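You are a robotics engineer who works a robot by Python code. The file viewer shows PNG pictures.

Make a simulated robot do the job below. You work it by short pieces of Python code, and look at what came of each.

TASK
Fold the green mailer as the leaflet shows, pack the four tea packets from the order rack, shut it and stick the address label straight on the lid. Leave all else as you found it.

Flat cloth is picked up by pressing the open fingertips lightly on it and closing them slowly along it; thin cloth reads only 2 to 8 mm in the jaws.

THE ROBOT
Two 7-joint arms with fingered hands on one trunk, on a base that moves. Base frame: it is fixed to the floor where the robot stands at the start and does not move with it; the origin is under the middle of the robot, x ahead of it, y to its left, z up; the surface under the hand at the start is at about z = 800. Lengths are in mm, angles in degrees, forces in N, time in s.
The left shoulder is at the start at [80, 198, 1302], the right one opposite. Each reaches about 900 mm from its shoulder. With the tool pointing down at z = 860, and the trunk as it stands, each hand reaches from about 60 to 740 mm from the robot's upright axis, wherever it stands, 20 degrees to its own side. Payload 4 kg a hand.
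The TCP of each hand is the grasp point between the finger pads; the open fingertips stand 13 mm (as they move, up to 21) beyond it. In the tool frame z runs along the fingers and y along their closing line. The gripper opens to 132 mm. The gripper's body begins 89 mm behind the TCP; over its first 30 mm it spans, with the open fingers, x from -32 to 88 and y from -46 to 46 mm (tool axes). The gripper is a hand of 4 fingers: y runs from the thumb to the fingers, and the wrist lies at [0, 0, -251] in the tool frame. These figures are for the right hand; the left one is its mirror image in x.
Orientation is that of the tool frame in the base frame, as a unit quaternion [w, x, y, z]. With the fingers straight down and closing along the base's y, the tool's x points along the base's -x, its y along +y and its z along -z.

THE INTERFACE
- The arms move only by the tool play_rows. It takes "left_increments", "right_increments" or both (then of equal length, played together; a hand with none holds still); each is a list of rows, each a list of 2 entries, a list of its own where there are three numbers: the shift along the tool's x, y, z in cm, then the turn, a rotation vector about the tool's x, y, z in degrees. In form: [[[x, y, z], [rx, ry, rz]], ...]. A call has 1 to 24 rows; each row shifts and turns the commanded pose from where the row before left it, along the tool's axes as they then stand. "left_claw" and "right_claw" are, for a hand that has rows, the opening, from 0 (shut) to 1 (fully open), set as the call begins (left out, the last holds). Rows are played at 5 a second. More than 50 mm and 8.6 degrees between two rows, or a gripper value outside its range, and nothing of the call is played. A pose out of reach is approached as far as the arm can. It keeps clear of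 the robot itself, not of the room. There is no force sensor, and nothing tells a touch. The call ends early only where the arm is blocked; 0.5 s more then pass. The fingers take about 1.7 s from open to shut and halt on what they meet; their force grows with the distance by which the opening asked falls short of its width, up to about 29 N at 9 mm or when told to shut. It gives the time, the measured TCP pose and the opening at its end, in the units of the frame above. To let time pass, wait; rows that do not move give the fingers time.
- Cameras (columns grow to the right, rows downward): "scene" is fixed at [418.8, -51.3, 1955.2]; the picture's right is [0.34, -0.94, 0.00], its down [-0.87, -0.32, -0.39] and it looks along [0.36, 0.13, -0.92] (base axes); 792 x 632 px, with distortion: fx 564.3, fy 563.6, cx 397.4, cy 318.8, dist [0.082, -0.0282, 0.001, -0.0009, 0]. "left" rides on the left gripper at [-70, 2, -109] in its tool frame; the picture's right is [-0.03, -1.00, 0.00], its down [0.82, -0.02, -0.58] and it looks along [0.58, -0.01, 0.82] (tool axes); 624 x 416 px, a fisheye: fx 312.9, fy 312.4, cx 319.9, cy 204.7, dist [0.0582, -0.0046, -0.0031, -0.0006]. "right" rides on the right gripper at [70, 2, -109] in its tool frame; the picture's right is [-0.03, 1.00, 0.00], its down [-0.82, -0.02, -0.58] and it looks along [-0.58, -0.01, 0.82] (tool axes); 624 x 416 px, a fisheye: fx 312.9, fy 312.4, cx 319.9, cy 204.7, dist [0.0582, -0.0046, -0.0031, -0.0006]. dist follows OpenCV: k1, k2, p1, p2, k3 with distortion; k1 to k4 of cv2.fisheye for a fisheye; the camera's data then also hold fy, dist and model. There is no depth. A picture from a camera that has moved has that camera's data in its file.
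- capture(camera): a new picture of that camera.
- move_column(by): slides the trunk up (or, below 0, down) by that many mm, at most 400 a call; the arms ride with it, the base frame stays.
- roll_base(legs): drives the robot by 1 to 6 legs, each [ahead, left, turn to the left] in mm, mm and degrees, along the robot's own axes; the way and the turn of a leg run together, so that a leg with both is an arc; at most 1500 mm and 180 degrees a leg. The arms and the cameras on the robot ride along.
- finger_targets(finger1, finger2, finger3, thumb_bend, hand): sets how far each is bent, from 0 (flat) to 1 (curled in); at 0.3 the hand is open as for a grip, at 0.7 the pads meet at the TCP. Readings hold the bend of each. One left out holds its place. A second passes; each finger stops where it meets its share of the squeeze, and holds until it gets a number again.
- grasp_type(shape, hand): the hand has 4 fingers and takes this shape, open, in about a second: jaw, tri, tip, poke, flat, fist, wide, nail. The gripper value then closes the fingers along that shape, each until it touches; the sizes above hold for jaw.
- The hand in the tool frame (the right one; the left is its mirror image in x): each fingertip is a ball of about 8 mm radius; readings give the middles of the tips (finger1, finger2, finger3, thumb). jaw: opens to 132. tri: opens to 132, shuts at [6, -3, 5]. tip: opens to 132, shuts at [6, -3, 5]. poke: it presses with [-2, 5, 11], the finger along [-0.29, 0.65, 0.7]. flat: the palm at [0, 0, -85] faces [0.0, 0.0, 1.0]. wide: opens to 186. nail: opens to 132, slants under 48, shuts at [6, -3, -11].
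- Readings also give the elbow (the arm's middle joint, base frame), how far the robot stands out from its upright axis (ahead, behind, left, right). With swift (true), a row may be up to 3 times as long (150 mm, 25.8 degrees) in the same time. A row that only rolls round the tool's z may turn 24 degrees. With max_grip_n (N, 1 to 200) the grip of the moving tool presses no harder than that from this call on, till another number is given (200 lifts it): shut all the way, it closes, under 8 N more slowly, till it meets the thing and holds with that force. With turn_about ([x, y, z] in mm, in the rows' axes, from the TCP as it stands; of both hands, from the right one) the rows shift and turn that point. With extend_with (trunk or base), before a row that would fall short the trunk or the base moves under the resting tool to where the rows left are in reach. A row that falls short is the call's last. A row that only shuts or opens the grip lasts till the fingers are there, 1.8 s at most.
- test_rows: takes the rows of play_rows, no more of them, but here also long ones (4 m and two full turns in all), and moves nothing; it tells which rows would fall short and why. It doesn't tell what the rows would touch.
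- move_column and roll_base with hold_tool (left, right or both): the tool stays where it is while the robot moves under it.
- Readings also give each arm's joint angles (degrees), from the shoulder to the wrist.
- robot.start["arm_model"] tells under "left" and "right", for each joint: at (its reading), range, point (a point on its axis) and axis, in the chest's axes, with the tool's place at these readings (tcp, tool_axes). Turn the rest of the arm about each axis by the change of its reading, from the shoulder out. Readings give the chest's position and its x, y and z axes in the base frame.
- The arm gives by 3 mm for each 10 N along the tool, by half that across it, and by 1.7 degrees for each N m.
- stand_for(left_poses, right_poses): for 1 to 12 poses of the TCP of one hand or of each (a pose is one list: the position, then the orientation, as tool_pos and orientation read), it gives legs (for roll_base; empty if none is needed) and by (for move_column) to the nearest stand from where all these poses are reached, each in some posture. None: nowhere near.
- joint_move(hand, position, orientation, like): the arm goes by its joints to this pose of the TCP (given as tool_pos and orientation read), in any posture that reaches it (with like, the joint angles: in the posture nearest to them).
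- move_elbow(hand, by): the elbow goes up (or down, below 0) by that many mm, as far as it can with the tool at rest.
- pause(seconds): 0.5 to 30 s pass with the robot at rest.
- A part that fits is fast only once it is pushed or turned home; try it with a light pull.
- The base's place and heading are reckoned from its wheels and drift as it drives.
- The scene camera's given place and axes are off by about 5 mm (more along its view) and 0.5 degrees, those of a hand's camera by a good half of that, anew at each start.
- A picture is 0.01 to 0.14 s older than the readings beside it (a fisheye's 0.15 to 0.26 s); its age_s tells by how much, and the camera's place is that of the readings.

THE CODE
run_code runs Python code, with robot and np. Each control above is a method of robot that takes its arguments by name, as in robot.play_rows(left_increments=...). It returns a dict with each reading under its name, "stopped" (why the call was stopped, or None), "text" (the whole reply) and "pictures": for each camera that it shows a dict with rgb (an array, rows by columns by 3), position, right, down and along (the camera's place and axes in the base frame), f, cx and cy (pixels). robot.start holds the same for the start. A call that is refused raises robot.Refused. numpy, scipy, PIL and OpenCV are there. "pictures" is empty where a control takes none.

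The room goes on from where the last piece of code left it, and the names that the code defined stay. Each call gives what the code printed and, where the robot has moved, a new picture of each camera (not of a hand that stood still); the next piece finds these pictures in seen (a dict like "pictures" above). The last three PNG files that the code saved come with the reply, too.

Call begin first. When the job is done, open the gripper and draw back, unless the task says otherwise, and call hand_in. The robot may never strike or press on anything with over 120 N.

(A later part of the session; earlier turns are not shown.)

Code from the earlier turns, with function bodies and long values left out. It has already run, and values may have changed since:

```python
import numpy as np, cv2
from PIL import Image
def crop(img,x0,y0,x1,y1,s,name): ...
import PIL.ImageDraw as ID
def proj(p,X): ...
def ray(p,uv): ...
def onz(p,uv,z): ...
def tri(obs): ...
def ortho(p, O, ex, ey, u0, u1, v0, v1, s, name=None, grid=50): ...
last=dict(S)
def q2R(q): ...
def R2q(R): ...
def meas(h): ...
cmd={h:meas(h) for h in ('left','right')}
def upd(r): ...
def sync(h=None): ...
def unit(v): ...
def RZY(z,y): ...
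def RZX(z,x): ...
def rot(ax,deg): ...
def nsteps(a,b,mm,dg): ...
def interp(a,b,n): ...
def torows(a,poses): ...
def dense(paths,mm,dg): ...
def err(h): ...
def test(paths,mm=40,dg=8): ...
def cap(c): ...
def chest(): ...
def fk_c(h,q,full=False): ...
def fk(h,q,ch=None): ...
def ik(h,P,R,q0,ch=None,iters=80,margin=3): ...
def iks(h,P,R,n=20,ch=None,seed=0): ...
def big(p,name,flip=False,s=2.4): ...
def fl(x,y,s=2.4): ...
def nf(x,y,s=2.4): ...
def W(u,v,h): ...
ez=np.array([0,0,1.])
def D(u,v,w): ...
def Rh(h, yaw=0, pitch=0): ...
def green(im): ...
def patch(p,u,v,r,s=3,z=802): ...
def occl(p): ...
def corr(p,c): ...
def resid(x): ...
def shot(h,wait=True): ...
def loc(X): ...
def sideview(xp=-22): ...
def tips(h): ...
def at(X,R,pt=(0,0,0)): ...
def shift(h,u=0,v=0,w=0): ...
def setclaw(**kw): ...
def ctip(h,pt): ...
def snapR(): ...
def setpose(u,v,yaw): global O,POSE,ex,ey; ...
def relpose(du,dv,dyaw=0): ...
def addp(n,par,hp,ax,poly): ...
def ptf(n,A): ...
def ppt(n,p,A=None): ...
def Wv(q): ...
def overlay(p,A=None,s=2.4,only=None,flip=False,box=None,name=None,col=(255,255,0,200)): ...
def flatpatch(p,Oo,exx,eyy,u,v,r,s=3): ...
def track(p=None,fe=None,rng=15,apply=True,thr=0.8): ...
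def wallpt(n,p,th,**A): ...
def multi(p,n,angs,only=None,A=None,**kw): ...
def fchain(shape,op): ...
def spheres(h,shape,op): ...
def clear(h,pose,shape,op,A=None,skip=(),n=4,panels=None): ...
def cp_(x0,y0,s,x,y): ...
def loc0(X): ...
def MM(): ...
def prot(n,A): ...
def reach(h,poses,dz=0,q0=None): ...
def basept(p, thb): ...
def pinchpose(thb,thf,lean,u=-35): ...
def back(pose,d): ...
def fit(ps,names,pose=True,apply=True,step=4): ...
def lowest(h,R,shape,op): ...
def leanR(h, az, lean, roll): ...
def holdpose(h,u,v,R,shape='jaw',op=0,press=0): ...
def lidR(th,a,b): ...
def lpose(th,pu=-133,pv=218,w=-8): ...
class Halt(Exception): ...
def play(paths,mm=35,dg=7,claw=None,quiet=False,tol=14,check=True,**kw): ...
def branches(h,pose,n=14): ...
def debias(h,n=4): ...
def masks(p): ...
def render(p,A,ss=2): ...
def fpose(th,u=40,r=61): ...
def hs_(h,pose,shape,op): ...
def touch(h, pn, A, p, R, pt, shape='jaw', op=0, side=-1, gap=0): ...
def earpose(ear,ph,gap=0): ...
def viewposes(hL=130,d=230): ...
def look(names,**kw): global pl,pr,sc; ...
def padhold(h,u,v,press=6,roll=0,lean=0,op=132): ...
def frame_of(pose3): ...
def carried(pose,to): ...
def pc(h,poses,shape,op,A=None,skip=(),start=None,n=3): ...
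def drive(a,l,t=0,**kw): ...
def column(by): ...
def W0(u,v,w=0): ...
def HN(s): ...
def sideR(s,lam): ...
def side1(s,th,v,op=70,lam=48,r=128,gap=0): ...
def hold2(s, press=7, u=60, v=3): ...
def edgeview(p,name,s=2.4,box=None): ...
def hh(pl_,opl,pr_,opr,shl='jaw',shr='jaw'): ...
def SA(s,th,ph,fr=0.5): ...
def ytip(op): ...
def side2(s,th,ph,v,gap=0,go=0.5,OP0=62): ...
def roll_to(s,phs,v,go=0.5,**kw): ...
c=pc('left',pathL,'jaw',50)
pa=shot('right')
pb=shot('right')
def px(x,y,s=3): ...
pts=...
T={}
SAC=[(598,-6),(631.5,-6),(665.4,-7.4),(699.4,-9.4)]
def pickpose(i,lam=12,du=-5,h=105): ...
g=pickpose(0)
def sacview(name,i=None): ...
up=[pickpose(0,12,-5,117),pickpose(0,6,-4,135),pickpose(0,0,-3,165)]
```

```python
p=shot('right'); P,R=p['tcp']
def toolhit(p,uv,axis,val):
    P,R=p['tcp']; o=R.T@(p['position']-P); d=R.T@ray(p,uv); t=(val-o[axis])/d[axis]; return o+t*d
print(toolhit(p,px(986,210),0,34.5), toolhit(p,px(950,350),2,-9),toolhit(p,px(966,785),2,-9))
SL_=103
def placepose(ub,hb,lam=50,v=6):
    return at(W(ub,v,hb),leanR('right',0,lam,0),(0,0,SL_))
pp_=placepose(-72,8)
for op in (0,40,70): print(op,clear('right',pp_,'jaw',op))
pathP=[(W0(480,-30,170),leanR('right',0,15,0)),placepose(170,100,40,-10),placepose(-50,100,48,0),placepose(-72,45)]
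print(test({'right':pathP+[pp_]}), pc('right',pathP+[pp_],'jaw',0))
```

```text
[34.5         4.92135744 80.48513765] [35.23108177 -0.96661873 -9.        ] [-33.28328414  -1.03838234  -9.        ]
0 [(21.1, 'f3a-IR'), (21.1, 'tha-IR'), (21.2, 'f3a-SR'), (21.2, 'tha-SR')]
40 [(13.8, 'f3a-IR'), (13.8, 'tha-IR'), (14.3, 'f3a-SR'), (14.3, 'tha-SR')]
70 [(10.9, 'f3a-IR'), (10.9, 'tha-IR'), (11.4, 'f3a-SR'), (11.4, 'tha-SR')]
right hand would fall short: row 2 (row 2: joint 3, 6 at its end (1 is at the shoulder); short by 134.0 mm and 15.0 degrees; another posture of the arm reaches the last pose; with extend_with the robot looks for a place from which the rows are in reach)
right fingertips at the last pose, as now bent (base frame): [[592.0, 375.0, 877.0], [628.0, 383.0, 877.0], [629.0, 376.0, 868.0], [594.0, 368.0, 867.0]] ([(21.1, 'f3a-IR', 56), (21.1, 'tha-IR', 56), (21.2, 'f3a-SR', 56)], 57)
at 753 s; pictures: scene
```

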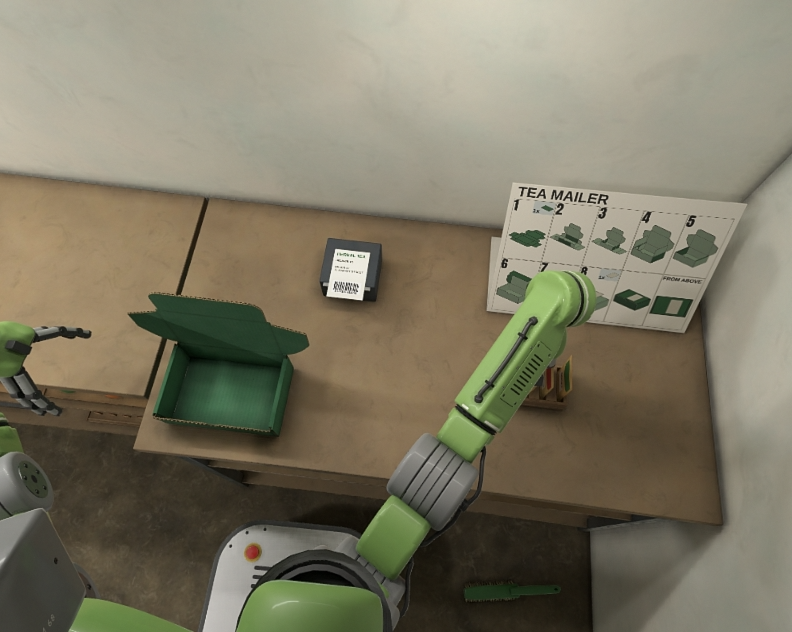

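```python
key=[pickpose(3,0,0,165),pickpose(3),pickpose(1),pickpose(0,0,-3,165),(W0(480,-10,170),leanR('right',0,15,0)),placepose(170,95,35,20),placepose(50,95,42,10),placepose(-50,95,48,6),placepose(-72,45),pp_]
for dz in (0,50,90,130):
    print(dz)
    for e in reach('right',key,dz=dz): print('   ',e)
print(last['trunk travel left (down, up)'],last['chest position'])
```

```text
0
    (0.3, [39, 32, 57, 17, 49, -133, -80])
    (0.0, [34, 18, 56, 31, 31, -121, -84])
    (0.1, [28, 7, 65, 35, 34, -126, -75])
    (0.0, [30, 11, 76, 23, 56, -142, -64])
    (0.0, [26, 0, 92, 16, 74, -148, -50])
    (0.0, [10, -29, 88, 58, 107, -157, -13])
    (0.0, [-4, -26, 72, 72, 96, -138, -15])
    (0.1, [-15, -20, 62, 76, 86, -119, -19])
    (0.1, [-17, -18, 52, 75, 81, -108, -29])
    (0.0, [-17, -17, 47, 73, 79, -103, -36])
50
    (0.0, [39, 30, 51, 21, 44, -126, -84])
    (0.0, [34, 18, 48, 33, 27, -113, -88])
    (0.1, [28, 7, 58, 37, 29, -118, -79])
    (0.0, [30, 9, 68, 29, 50, -135, -69])
    (0.2, [26, -3, 83, 24, 69, -141, -55])
    (0.0, [10, -33, 90, 50, 90, -139, -34])
    (0.0, [-4, -34, 82, 58, 84, -122, -34])
    (0.1, [-15, -29, 75, 58, 79, -105, -36])
    (0.0, [-17, -25, 66, 55, 76, -95, -45])
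    (0.0, [-17, -23, 60, 53, 75, -91, -51])
90
    (0.1, [39, 30, 45, 22, 41, -120, -88])
    (0.0, [34, 20, 42, 33, 23, -106, -90])
    (0.1, [28, 8, 51, 38, 25, -112, -82])
    (0.3, [30, 9, 62, 32, 46, -129, -73])
    (0.3, [26, -3, 75, 29, 65, -136, -60])
    (0.0, [10, -34, 88, 46, 82, -130, -45])
    (0.0, [-4, -35, 83, 51, 79, -113, -44])
    (0.1, [-15, -30, 76, 50, 76, -98, -45])
    (0.0, [-17, -25, 66, 46, 75, -89, -54])
    (0.0, [-17, -21, 60, 43, 74, -84, -60])
130
    (0.0, [39, 31, 38, 23, 37, -113, -92])
    (0.0, [34, 22, 35, 32, 20, -99, -93])
    (0.2, [28, 10, 44, 38, 22, -105, -84])
    (0.3, [30, 9, 55, 35, 42, -122, -77])
    (0.3, [26, -2, 66, 33, 61, -130, -65])
    (0.2, [10, -32, 83, 44, 77, -122, -52])
    (0.0, [-4, -34, 79, 47, 76, -107, -51])
    (0.2, [-15, -28, 72, 45, 74, -92, -52])
    (0.1, [-17, -21, 62, 41, 74, -83, -61])
    (0.0, [-17, -17, 55, 37, 74, -79, -67])
[-698.0, 142.0] [222.3, 171.5, 1290.0]
at 753 s; pictures: none, as the robot has not moved
```

```python
column(75)
pathP=[(W0(480,-5,165),leanR('right',0,12,0)),placepose(190,90,32,35),placepose(60,95,42,12),placepose(-50,95,48,6)]
print(pc('right',pathP,'jaw',0))
play({'right':pathP})
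print(last['right_joint angles'],last['chest position'])
pr=shot('right'); pl=shot('left',False); sc=shot('scene')
def sacov(p,L=98,s=2.4,box=None):
    im=overlay(p,s=s,only=['base','IR','IL','F','B']); d=ID.Draw(im); P,R=meas('right')
    Q=np.array([(34.5,-1,-9),(34.5,6,L),(-34.5,6,L),(-34.5,-1,-9),(34.5,-1,-9)],float); d.line([tuple(q) for q in (proj(p,P+Q@R.T)+.5)*s-.5],fill=(255,0,255))
    return im.crop([int(b*s) for b in box]) if box else im
sacov(pl,s=4,box=(200,170,460,400)).save('c1.png'); sacov(sc,s=5,box=(130,280,330,450)).save('c2.png')
```

```text
chest [220.9, 172.3, 1296.8] (array([ 1. , -0.7, -0.4]), array([0.1, 0.2, 0.1])) (array([ 2.1,  0.3, -0.8]), array([0.1, 0.1, 0.2])) [39.1, -15.7, 92.0, 26.0, 79.9, -151.3, -152.4] [31.5, 9.9, 80.6, 17.1, 51.9, -136.6, -69.0]
([(35.1, 'f2b-WR', 32), (35.6, 'f2c-WR', 32), (35.9, 'f2tip-WR', 32)], 47)
right at [ 28.4   8.3 163.5] err [ 1.9  2.3 -0.4] [-0.1  0.2 -0.2] open 0.2
[-14.2, -32.3, 82.0, 62.7, 83.8, -114.9, -25.5] [220.7, 173.3, 1277.2]
at 760 s; pictures: scene, right, c1.png, c2.png
```

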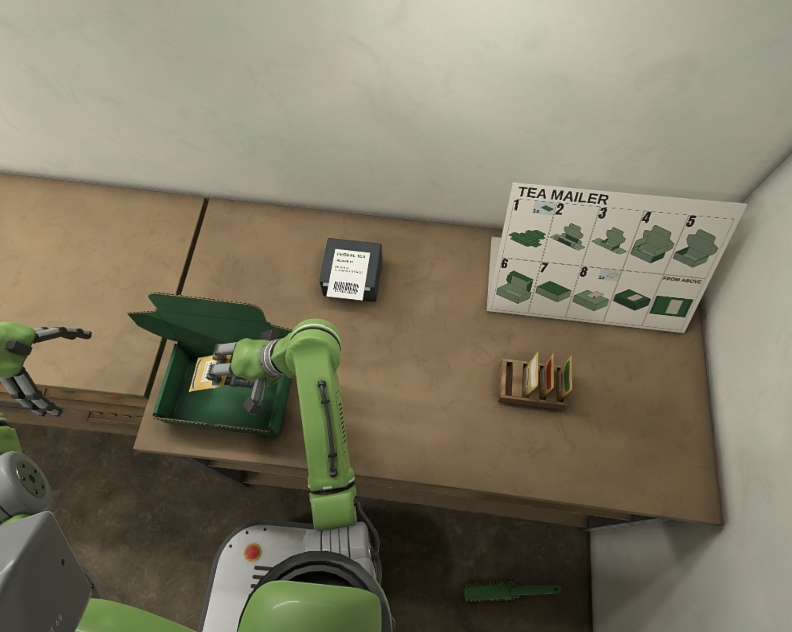

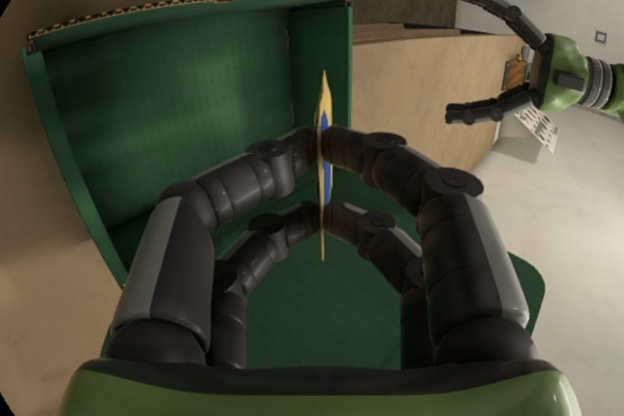

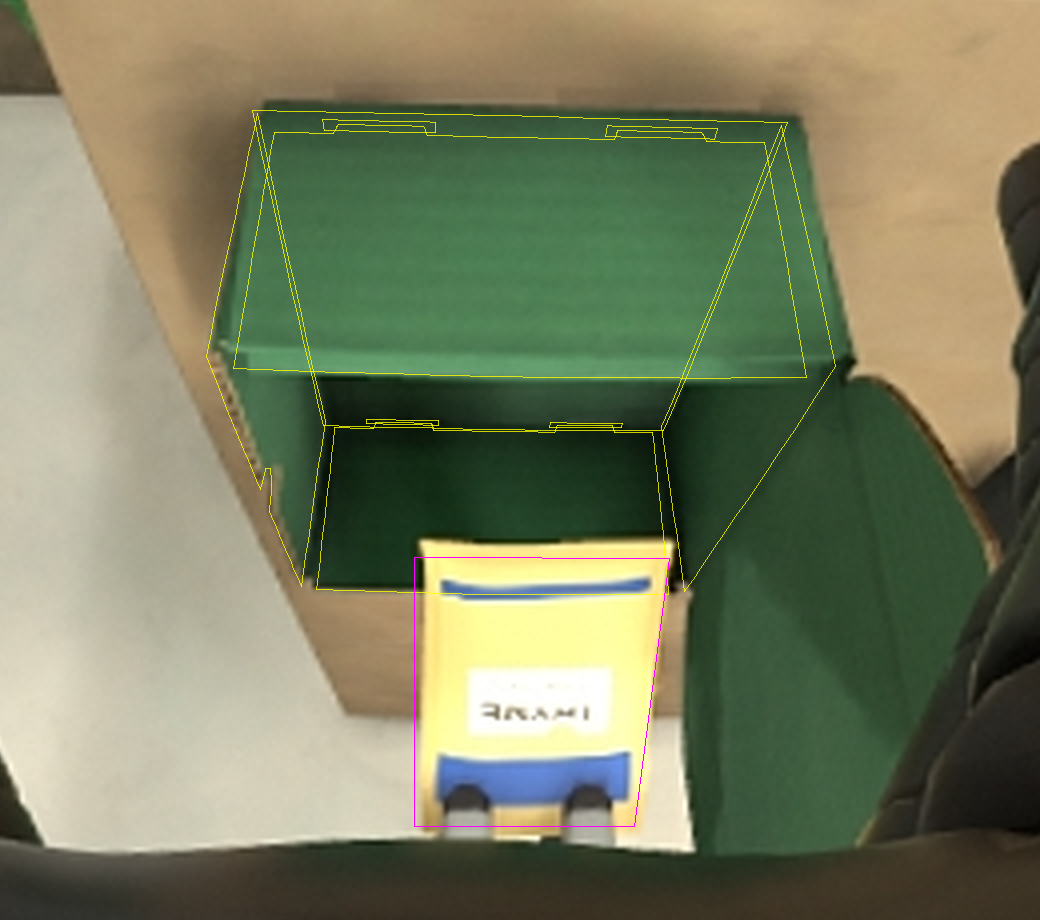

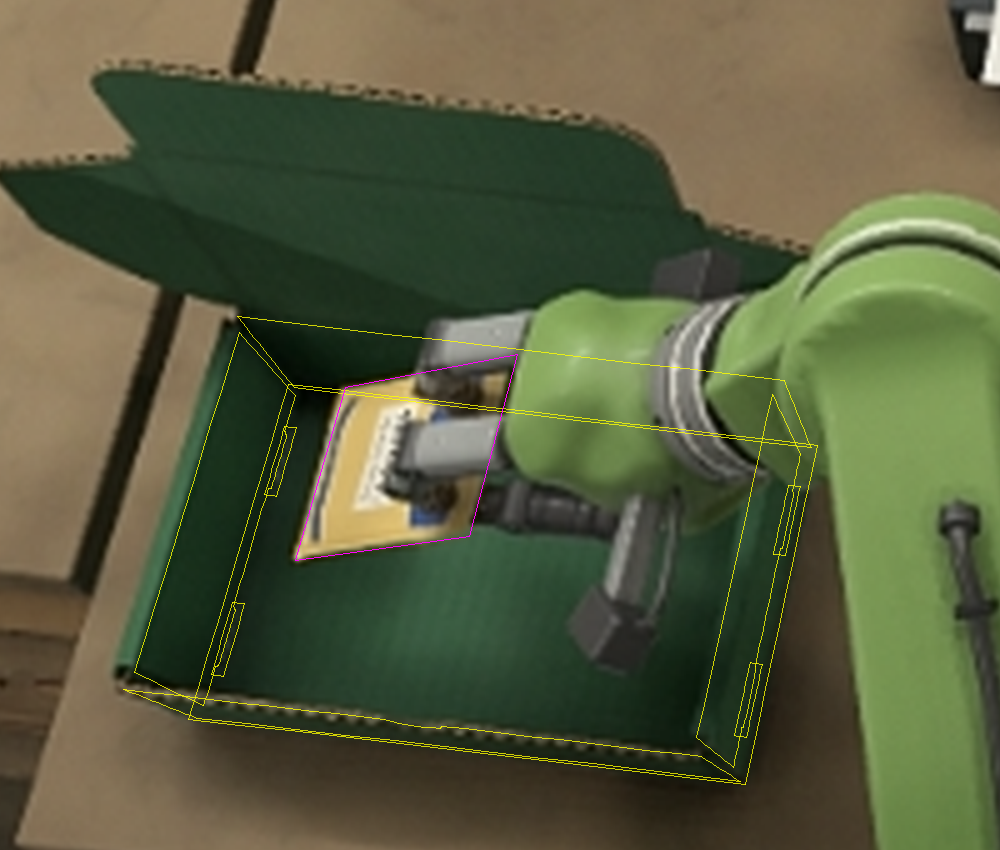

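```python
pp_=placepose(-72,6)
play({'right':[placepose(-72,45)]},mm=20)
play({'right':[pp_]},mm=8)
for op in (20,40,60,76):
    play({'right':[cmd['right']]},claw={'right':op/132},check=False,quiet=True)
pr=shot('right'); Image.fromarray(pr['rgb']).resize((1248,832),Image.LANCZOS).save('c1.png')
```

```text
right at [  6.    8.7 112.8] err [-0.9  2.8  1.6] [-0.   0.4  0.1] open 0.4
right at [ 5.9  7.3 73.1] err [-1.   1.4  0.9] [-0.2  0.3  0.2] open 0.4
at 767 s; pictures: scene, right, c1.png
```

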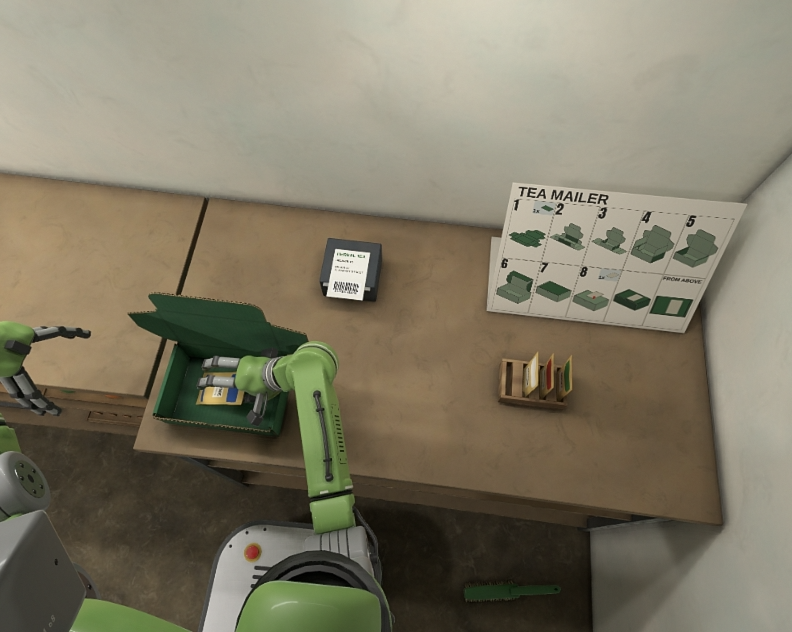

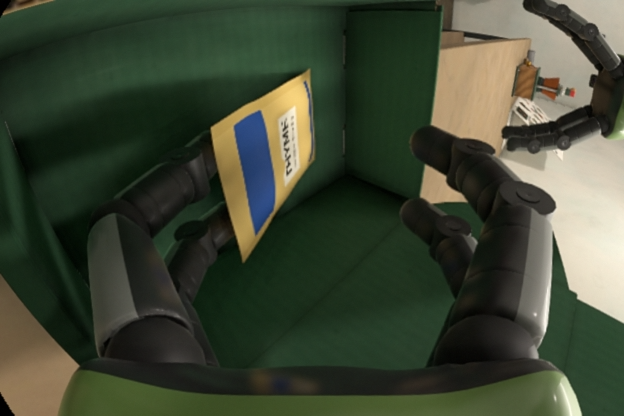

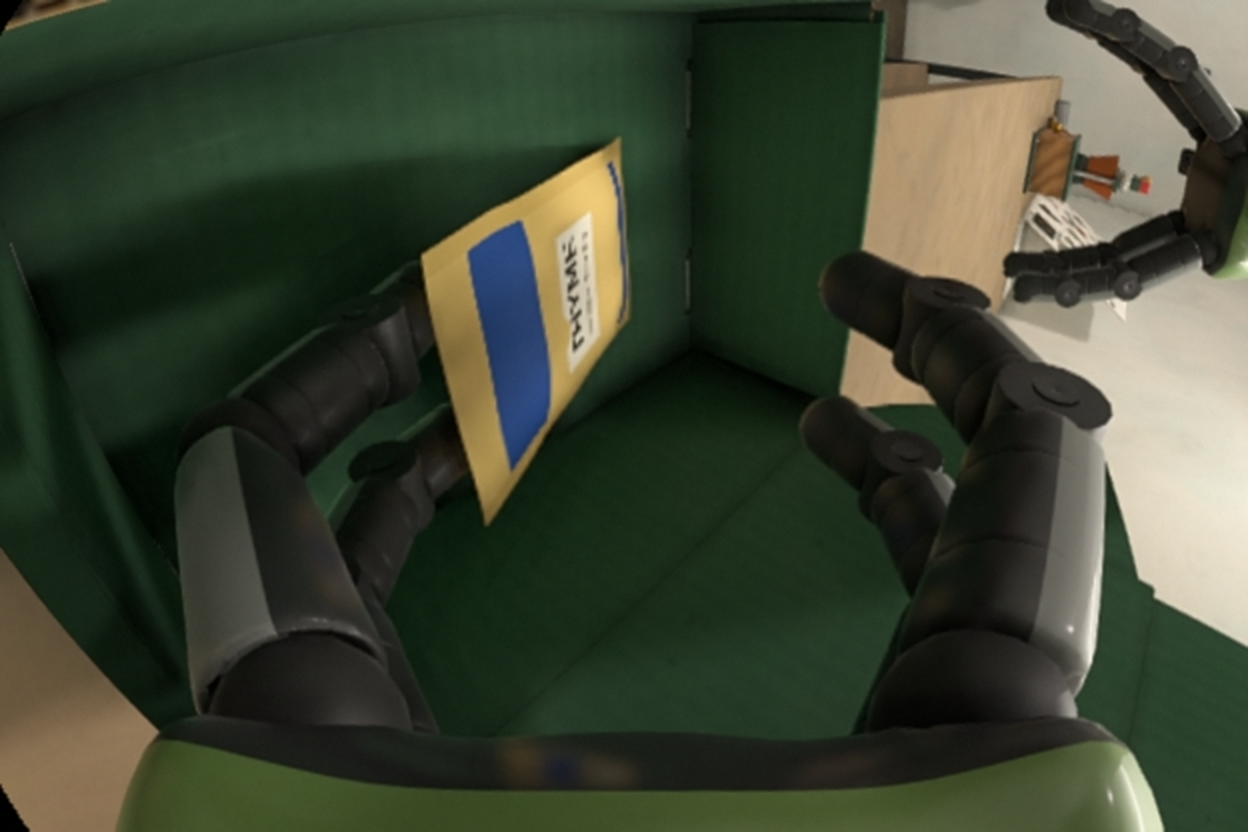

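```python
def lowtip(u,h,lam,op=76,v=6): return at(W(u,v,h),leanR('right',0,lam,0),(0,-ytip(op),5))
print(np.round(tips('right'),1))
path=[lowtip(42,26,38),lowtip(54,20,26),lowtip(68,20,16)]
c=pc('right',path,'jaw',76); print(c); assert c[0][0][0]>4
play({'right':path},mm=6,dg=4)
pr=shot('right'); overlay(pr,s=2,name='c1.png',only=['base'])
```

```text
[[-25.9 -10.8 104.7]
 [-26.9  26.  104.1]
 [ 30.2  25.3  35.1]
 [ 32.5 -11.1  34.5]]
([(1.2, 'f3a-IR', 8), (1.2, 'tha-IR', 8), (4.7, 'f3a-SR', 8)], 9)
Traceback (most recent call last):
  File "code134", line 4, in <module>
    c=pc('right',path,'jaw',76); print(c); assert c[0][0][0]>4
                                                  ^^^^^^^^^^^^
AssertionError
at 767 s; pictures: none, as the robot has not moved
```

```python
path=[lowtip(42,26,37),lowtip(54,20,23),lowtip(68,20,9)]
c=pc('right',path,'jaw',76); print(c); assert c[0][0][0]>4
play({'right':path},mm=6,dg=4)
pr=shot('right'); overlay(pr,s=2,name='c1.png',only=['base'])
```

```text
([(6.9, 'f3a-IR', 11), (6.9, 'tha-IR', 11), (8.7, 'f3a-SR', 11)], 12)
right at [23.2  7.5 33.1] err [-0.1  1.6  1. ] [ 0.1  0.3 -0.1] open 74.8
at 770 s; pictures: scene, right, c1.png
```

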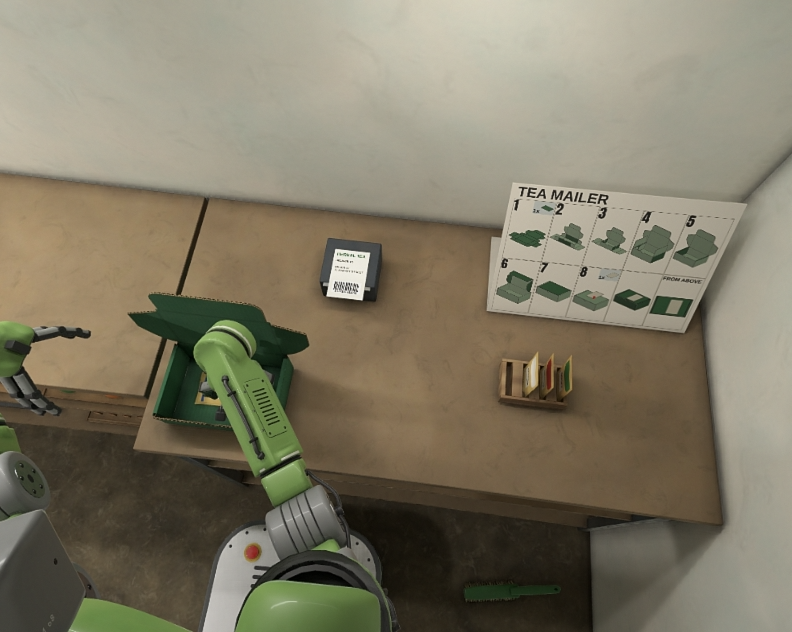

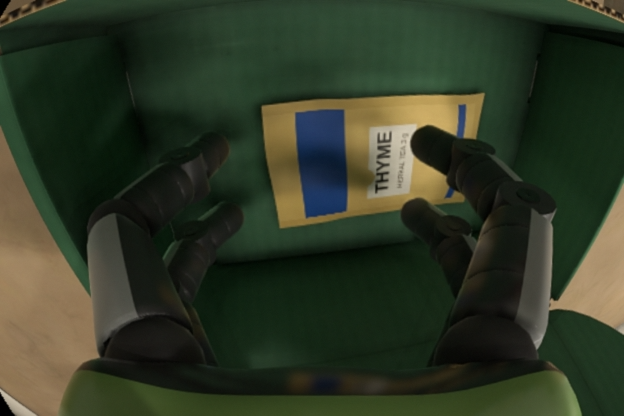

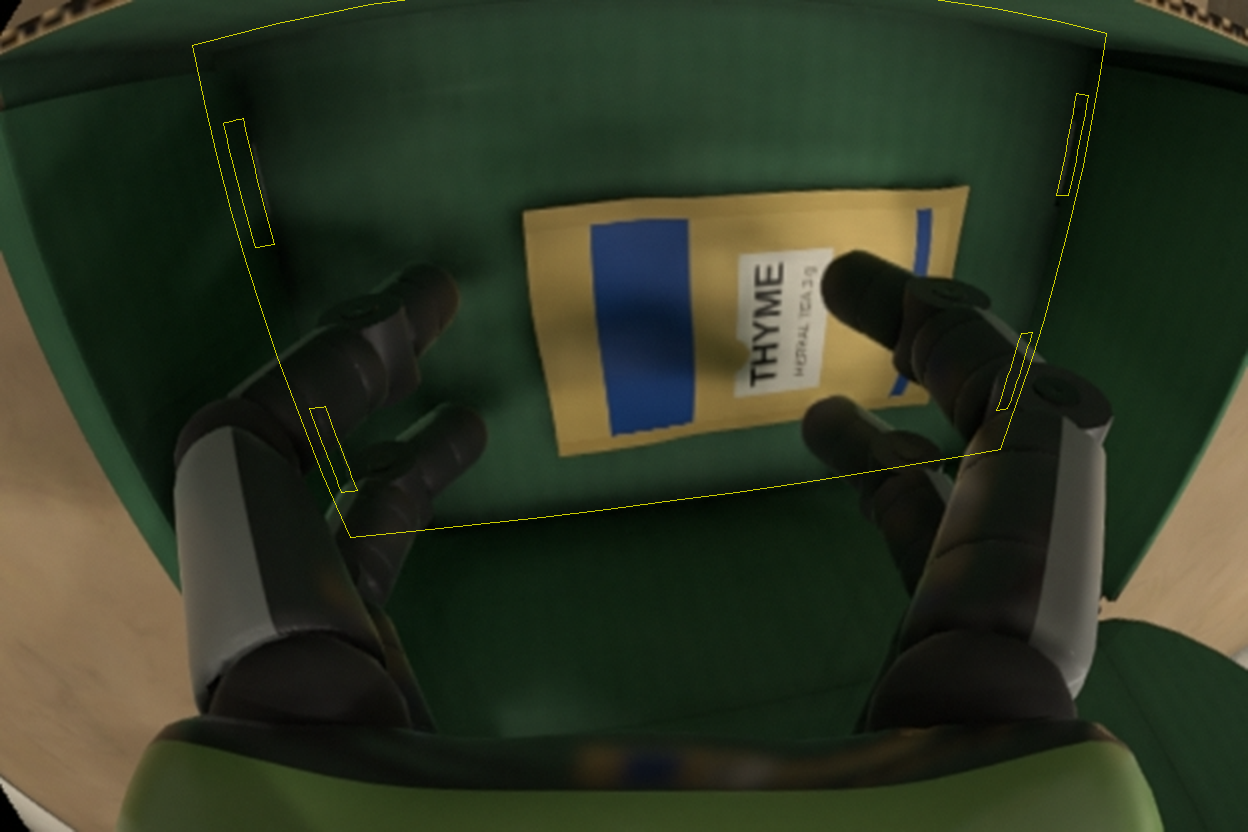

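```python
relpose(-1,2.5)
def goback():
    path=[lowtip(62,60,12,v=0),lowtip(75,115,20,v=0),(W(200,20,155),leanR('right',0,25,0)),(W0(480,-5,165),leanR('right',0,10,0))]
    c=pc('right',path,'jaw',76); print(c); assert c[0][0][0]>4
    play({'right':path[:2]},mm=15)
    play({'right':path[2:]},claw={'right':24/132})
def pregrasp(i):
    g=pickpose(i)
    play({'right':[(g[0]+ez*50,g[1])]})
    play({'right':[(g[0]+ez*27,g[1])]},mm=10)
    return g,sacview('c1.png')
SAC[1]=(636,-6)
goback()
g,p=pregrasp(1)
```

```text
([(7.3, 'f3a-IR', 0), (7.3, 'tha-IR', 0), (8.1, 'f3a-SR', 0)], 47)
right at [ 34.4   0.2 134.8] err [ 0.9  0.2 -0.6] [-0.   0.4 -0.2] open 74.8
right at [447.9  86.1 164.3] err [ 1.6  2.7 -0.7] [0.6 0.5 0.2] open 24.6
right at [596.5  95.1 159.8] err [ 0.5  3.  -0.1] [ 0.1  0.3 -0.3] open 24.3
right at [597.1  93.3 136.7] err [ 1.   1.2 -0.2] [ 0.1  0.3 -0.3] open 24.3
at 779 s; pictures: scene, right, c1.png
```

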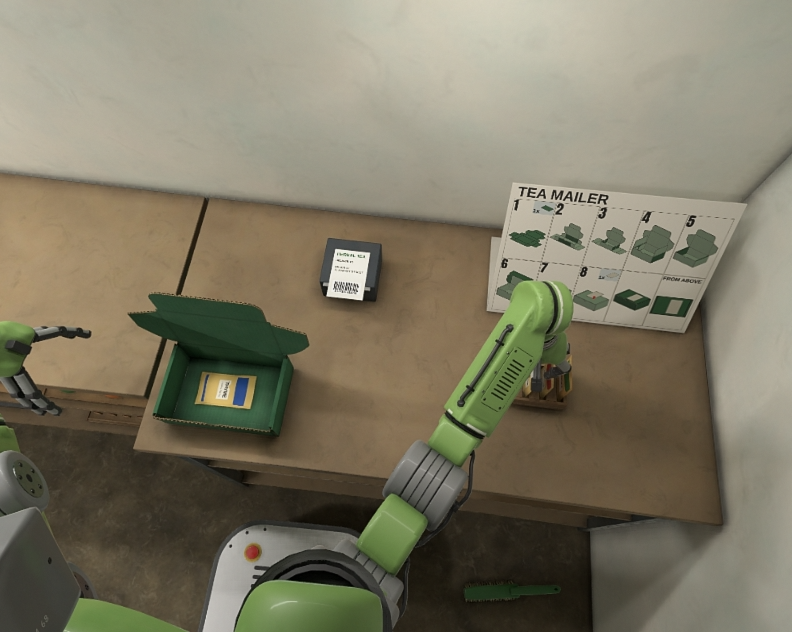

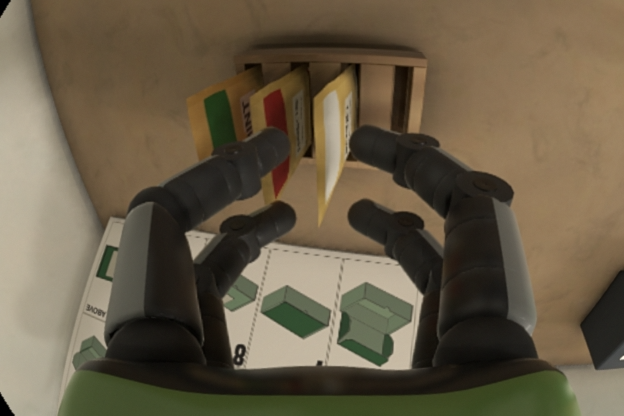

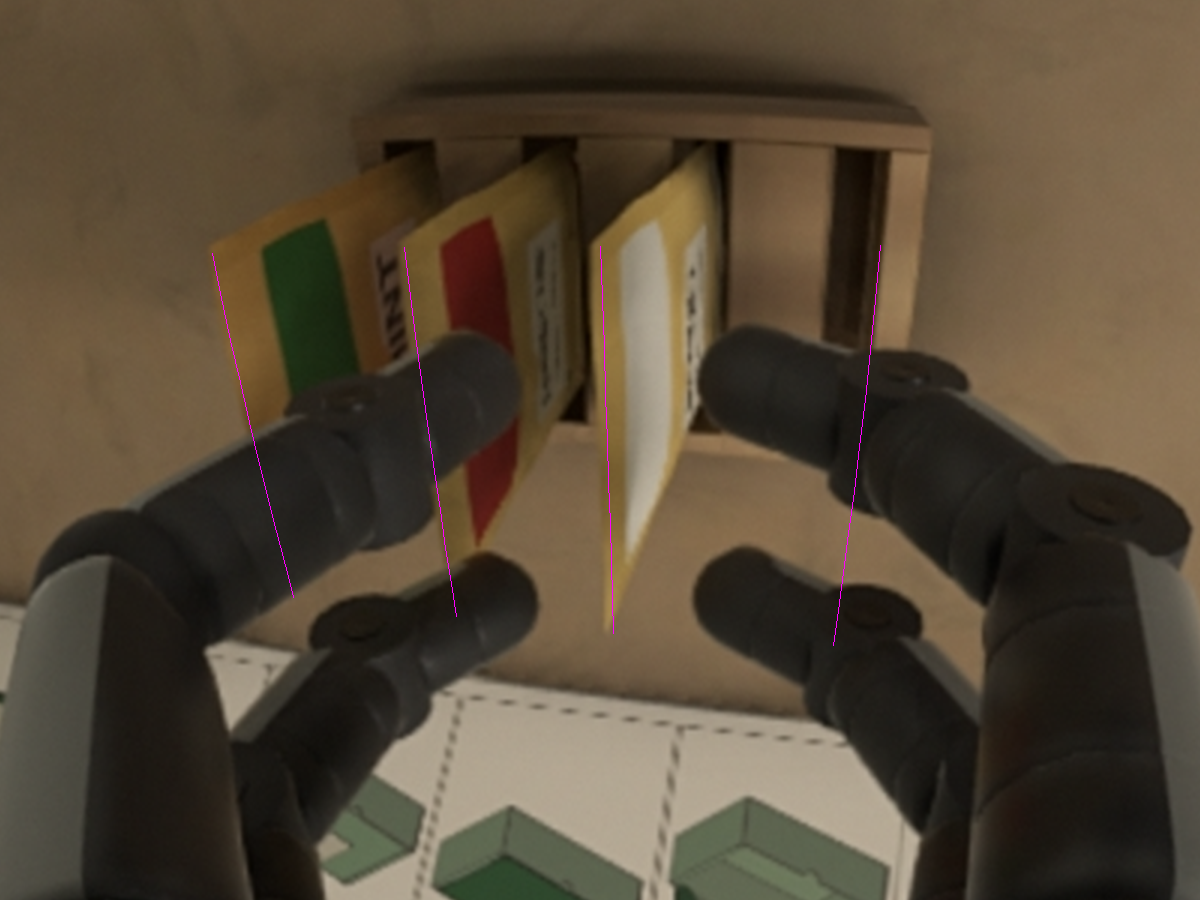

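```python
def grab(i,u_up):
    play({'right':[pickpose(i,12,-5,114)]},mm=6)
    SAC[i]=(u_up,SAC[i][1])
    play({'right':[pickpose(i,12,-5,110),pickpose(i)]},mm=3)
    play({'right':[cmd['right']]},claw={'right':0},max_grip_n=10,check=False,quiet=True); upd(robot.pause(seconds=0.8))
    print(last['right_opening'],last['right_fingertips'])
    play({'right':[pickpose(i,12,-5,117),pickpose(i,6,-4,135),pickpose(i,0,-3,165)]},mm=8,dg=3)
    sacview('c1.png')
def carry():
    pathP=[(W0(480,-5,165),leanR('right',0,12,0)),placepose(190,90,32,35),placepose(60,95,42,12),placepose(-50,95,48,6)]
    play({'right':pathP})
    sacov(shot('scene'),L=102,s=5,box=(130,280,330,450)).save('c2.png')
grab(1,631.5)
carry()
```

```text
right at [597.   92.8 118.3] err [ 1.   0.7 -0.6] [ 0.1  0.3 -0.3] open 24.3
right at [592.6  93.3 110. ] err [1.1 1.5 0.1] [ 0.1  0.3 -0.3] open 24.3
0.2 [[17.6, 5.0, 4.4], [-17.5, 6.1, 4.6], [-17.7, -5.7, 4.3], [18.2, -6.3, 4.2]]
right at [595.7  94.7 169.3] err [ 1.1  2.6 -0.7] [ 0.1  0.2 -0.1] open 0.2
right at [ 28.5  10.2 163.6] err [ 1.9  4.2 -0.3] [0.1 0.2 0.1] open 0.2
at 791 s; pictures: scene, right, left, c1.png, c2.png
```

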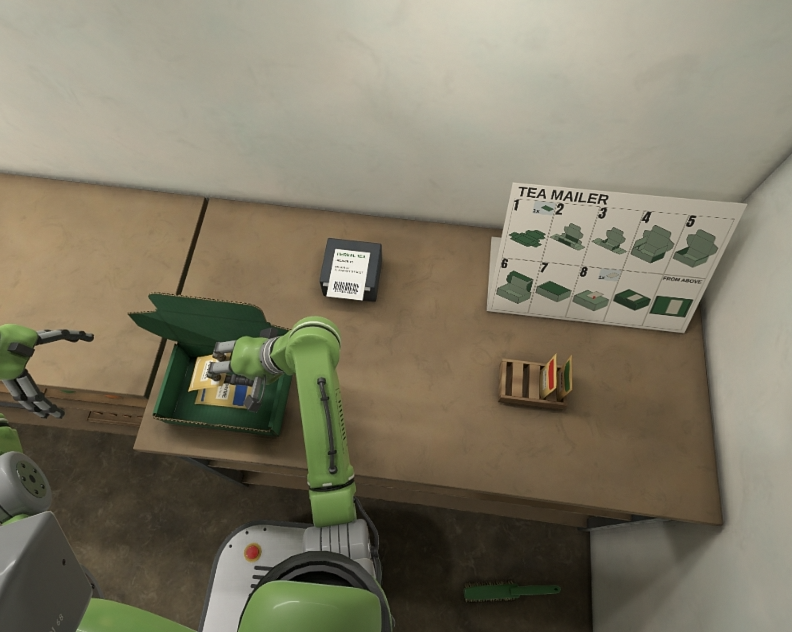

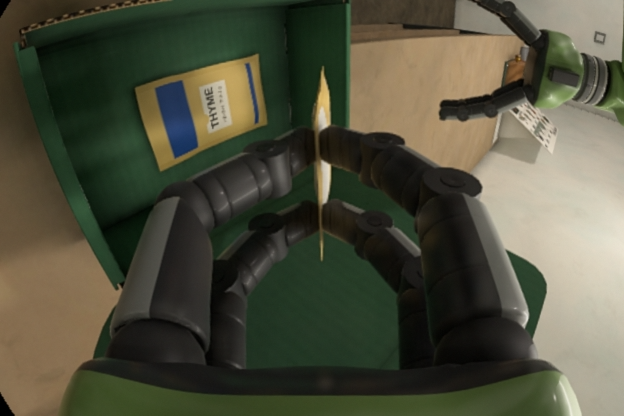

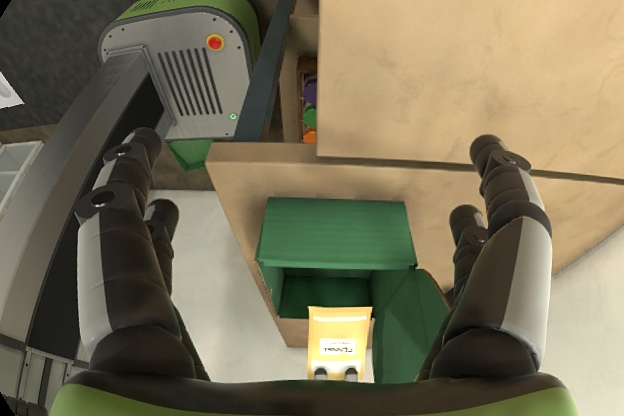

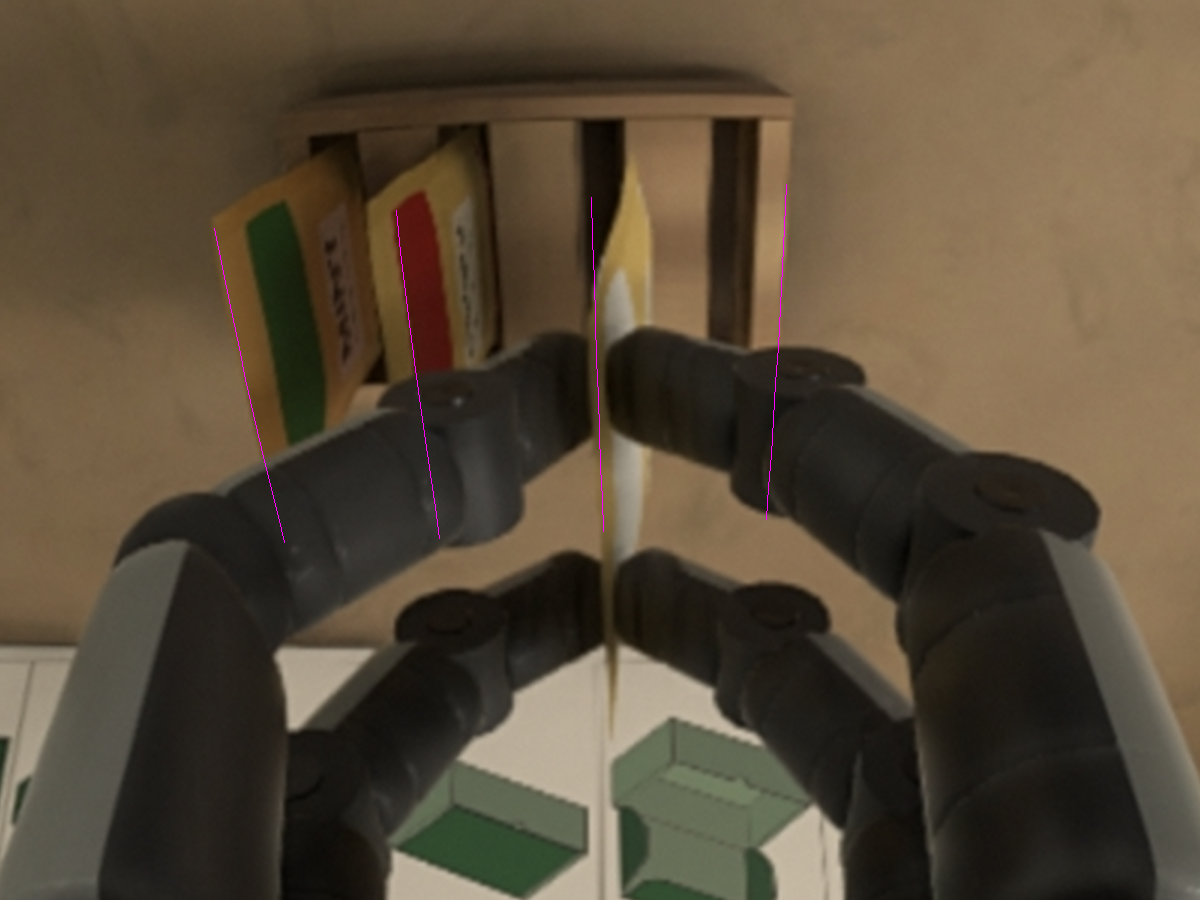

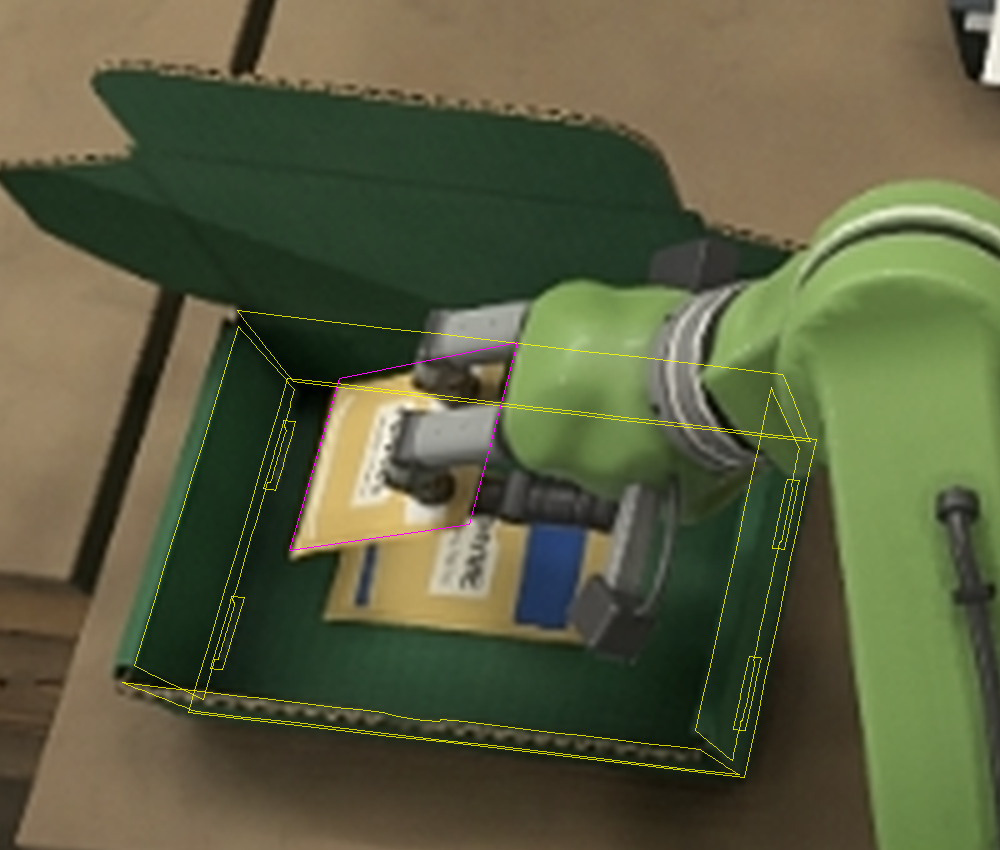

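```python
print(err('left'))
def lay(ub,hb,v=2):
    dh=hb-6
    play({'right':[placepose(ub,hb+35,v=v)]},mm=20)
    play({'right':[placepose(ub,hb,v=v)]},mm=8)
    for op in (20,40,60,76):
        play({'right':[cmd['right']]},claw={'right':op/132},check=False,quiet=True)
    path=[lowtip(ub+114,26+dh,37,v=v),lowtip(min(ub+126,60),20+dh,22,v=v),lowtip(69,20+dh,9,v=v)]
    c=pc('right',path,'jaw',76); print(c); assert c[0][0][0]>3
    play({'right':path},mm=6,dg=4)
    overlay(shot('right'),s=2,name='c2.png',only=['base'])
print(clear('right',placepose(-64,13,v=2),'jaw',76))
lay(-64,13)
```

```text
(array([-2.1, -3.3, -8.5]), array([-1. ,  0.7,  0.2]))
[(4.4, 'f3a-IR'), (4.4, 'tha-IR'), (4.9, 'f3a-SR'), (4.9, 'tha-SR')]
right at [ 14.4   3.3 115.9] err [-0.5  1.3  1.7] [-0.1  0.2  0. ] open 0.2
right at [15.1  2.7 78.6] err [ 0.2  0.8 -0.6] [-0.2  0.2  0.1] open 0.2
([(4.1, 'f3a-IR', 5), (4.1, 'tha-IR', 5), (5.0, 'f3a-SR', 0)], 12)
right at [24.8  3.8 37.9] err [ 0.5  1.7 -1.2] [-0.1  0.2  0. ] open 74.6
at 801 s; pictures: scene, right, left, c2.png
```

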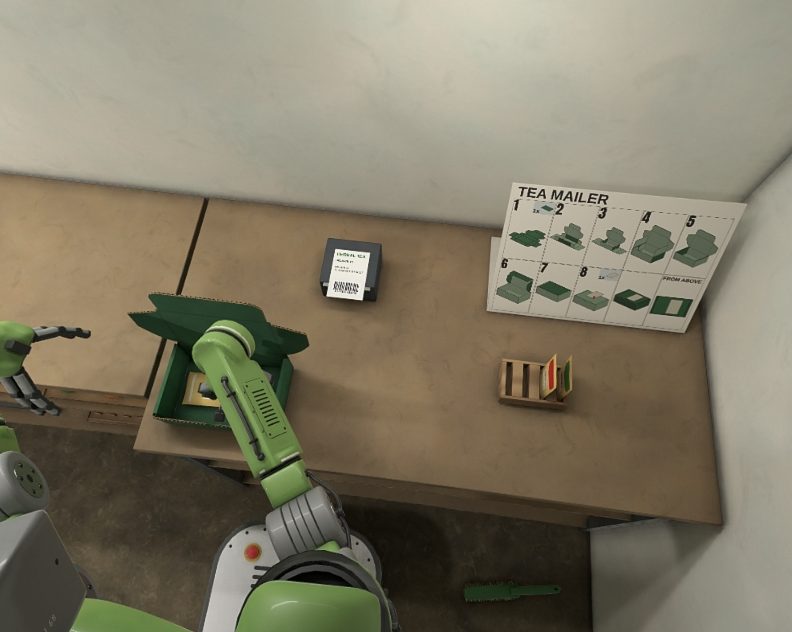

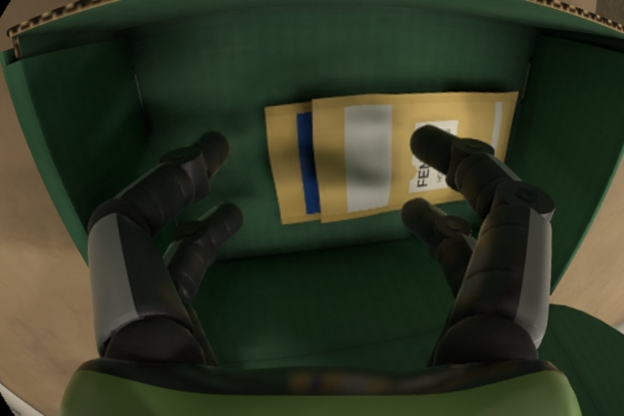

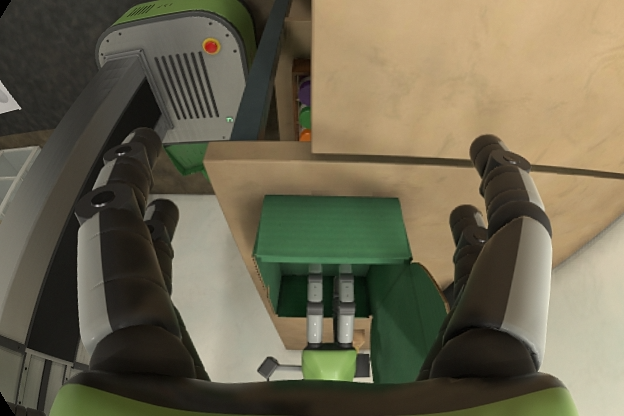

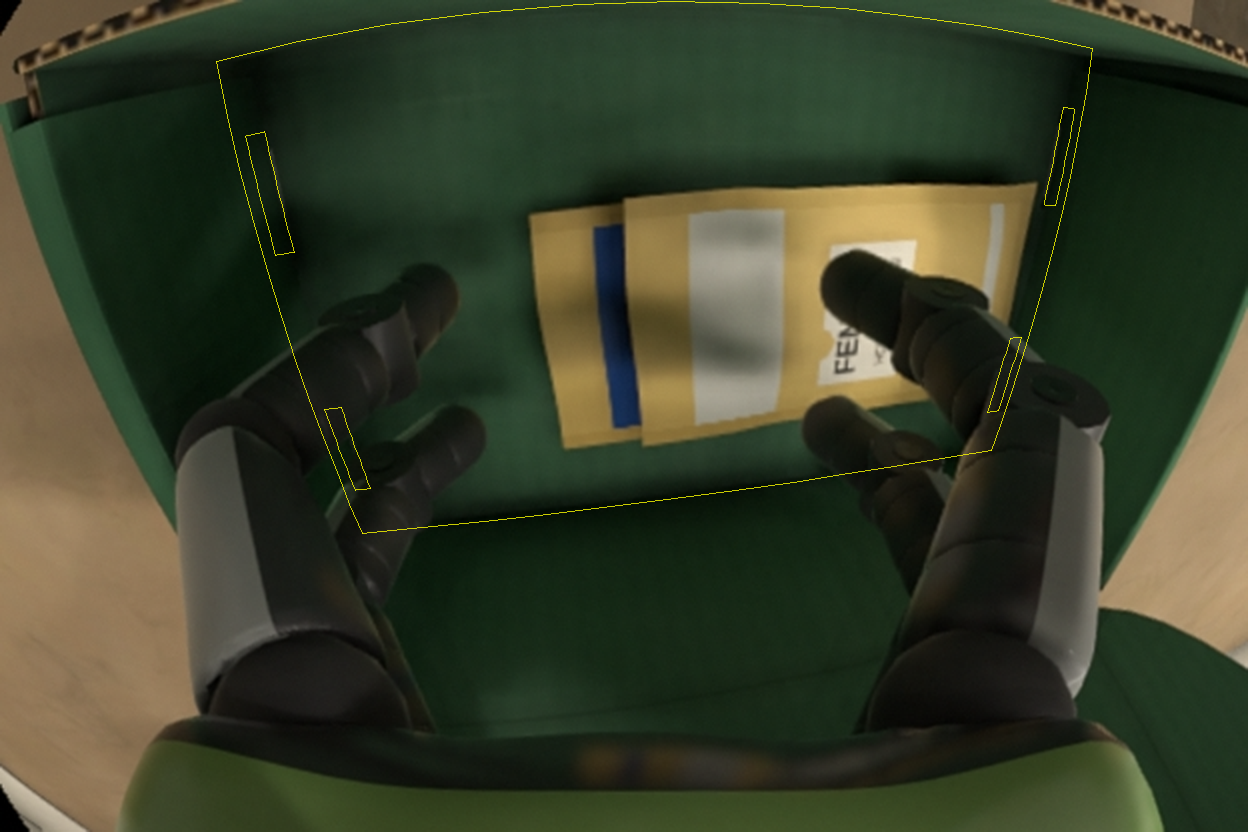

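```python
def uptip(u,h,lam=-6,op=76,v=2): return at(W(u,v,h),leanR('right',0,lam,0),(0,ytip(op),5))
print(pc('right',[uptip(-38,36),uptip(-38,23),uptip(-12,23)],'jaw',76))
play({'right':[uptip(-38,36)]},mm=10,dg=4)
for h_ in (30,28,26,24.5,23):
    play({'right':[uptip(-38,h_)]},quiet=True,check=False); print(h_,np.round(MM().T@err('right')[0],1),np.round(tips('right')[:2],1).tolist(),last['right_bend'])
overlay(shot('right'),s=2,name='c2.png',only=['base'])
```

```text
([(7.6, 'f3b-IR', 8), (7.6, 'thb-IR', 8), (9.9, 'f3b-SR', 8)], 9)
right at [ 6.2  2.5 46.1] err [-1.   0.5  0.3] [ 0.1  0.2 -0.1] open 74.6
30 [-1.9  0.6  1.7] [[-39.2, -14.5, 32.1], [-39.2, 21.5, 31.9]] [0.47, 0.47, 0.47, 0.48]
28 [0.2 0.7 0.2] [[-37.2, -14.5, 28.7], [-37.2, 21.5, 28.3]] [0.47, 0.47, 0.47, 0.48]
26 [-0.3  0.6  1.8] [[-37.7, -14.5, 28.4], [-37.6, 21.5, 28.1]] [0.47, 0.47, 0.47, 0.48]
24.5 [-0.8  1.8  4. ] [[-38.2, -13.3, 29.1], [-38.2, 22.7, 28.8]] [0.48, 0.48, 0.47, 0.47]
23 [-0.8  2.   5. ] [[-38.2, -13.1, 28.7], [-38.1, 22.9, 28.4]] [0.47, 0.47, 0.47, 0.47]
at 807 s; pictures: scene, right, c2.png
```

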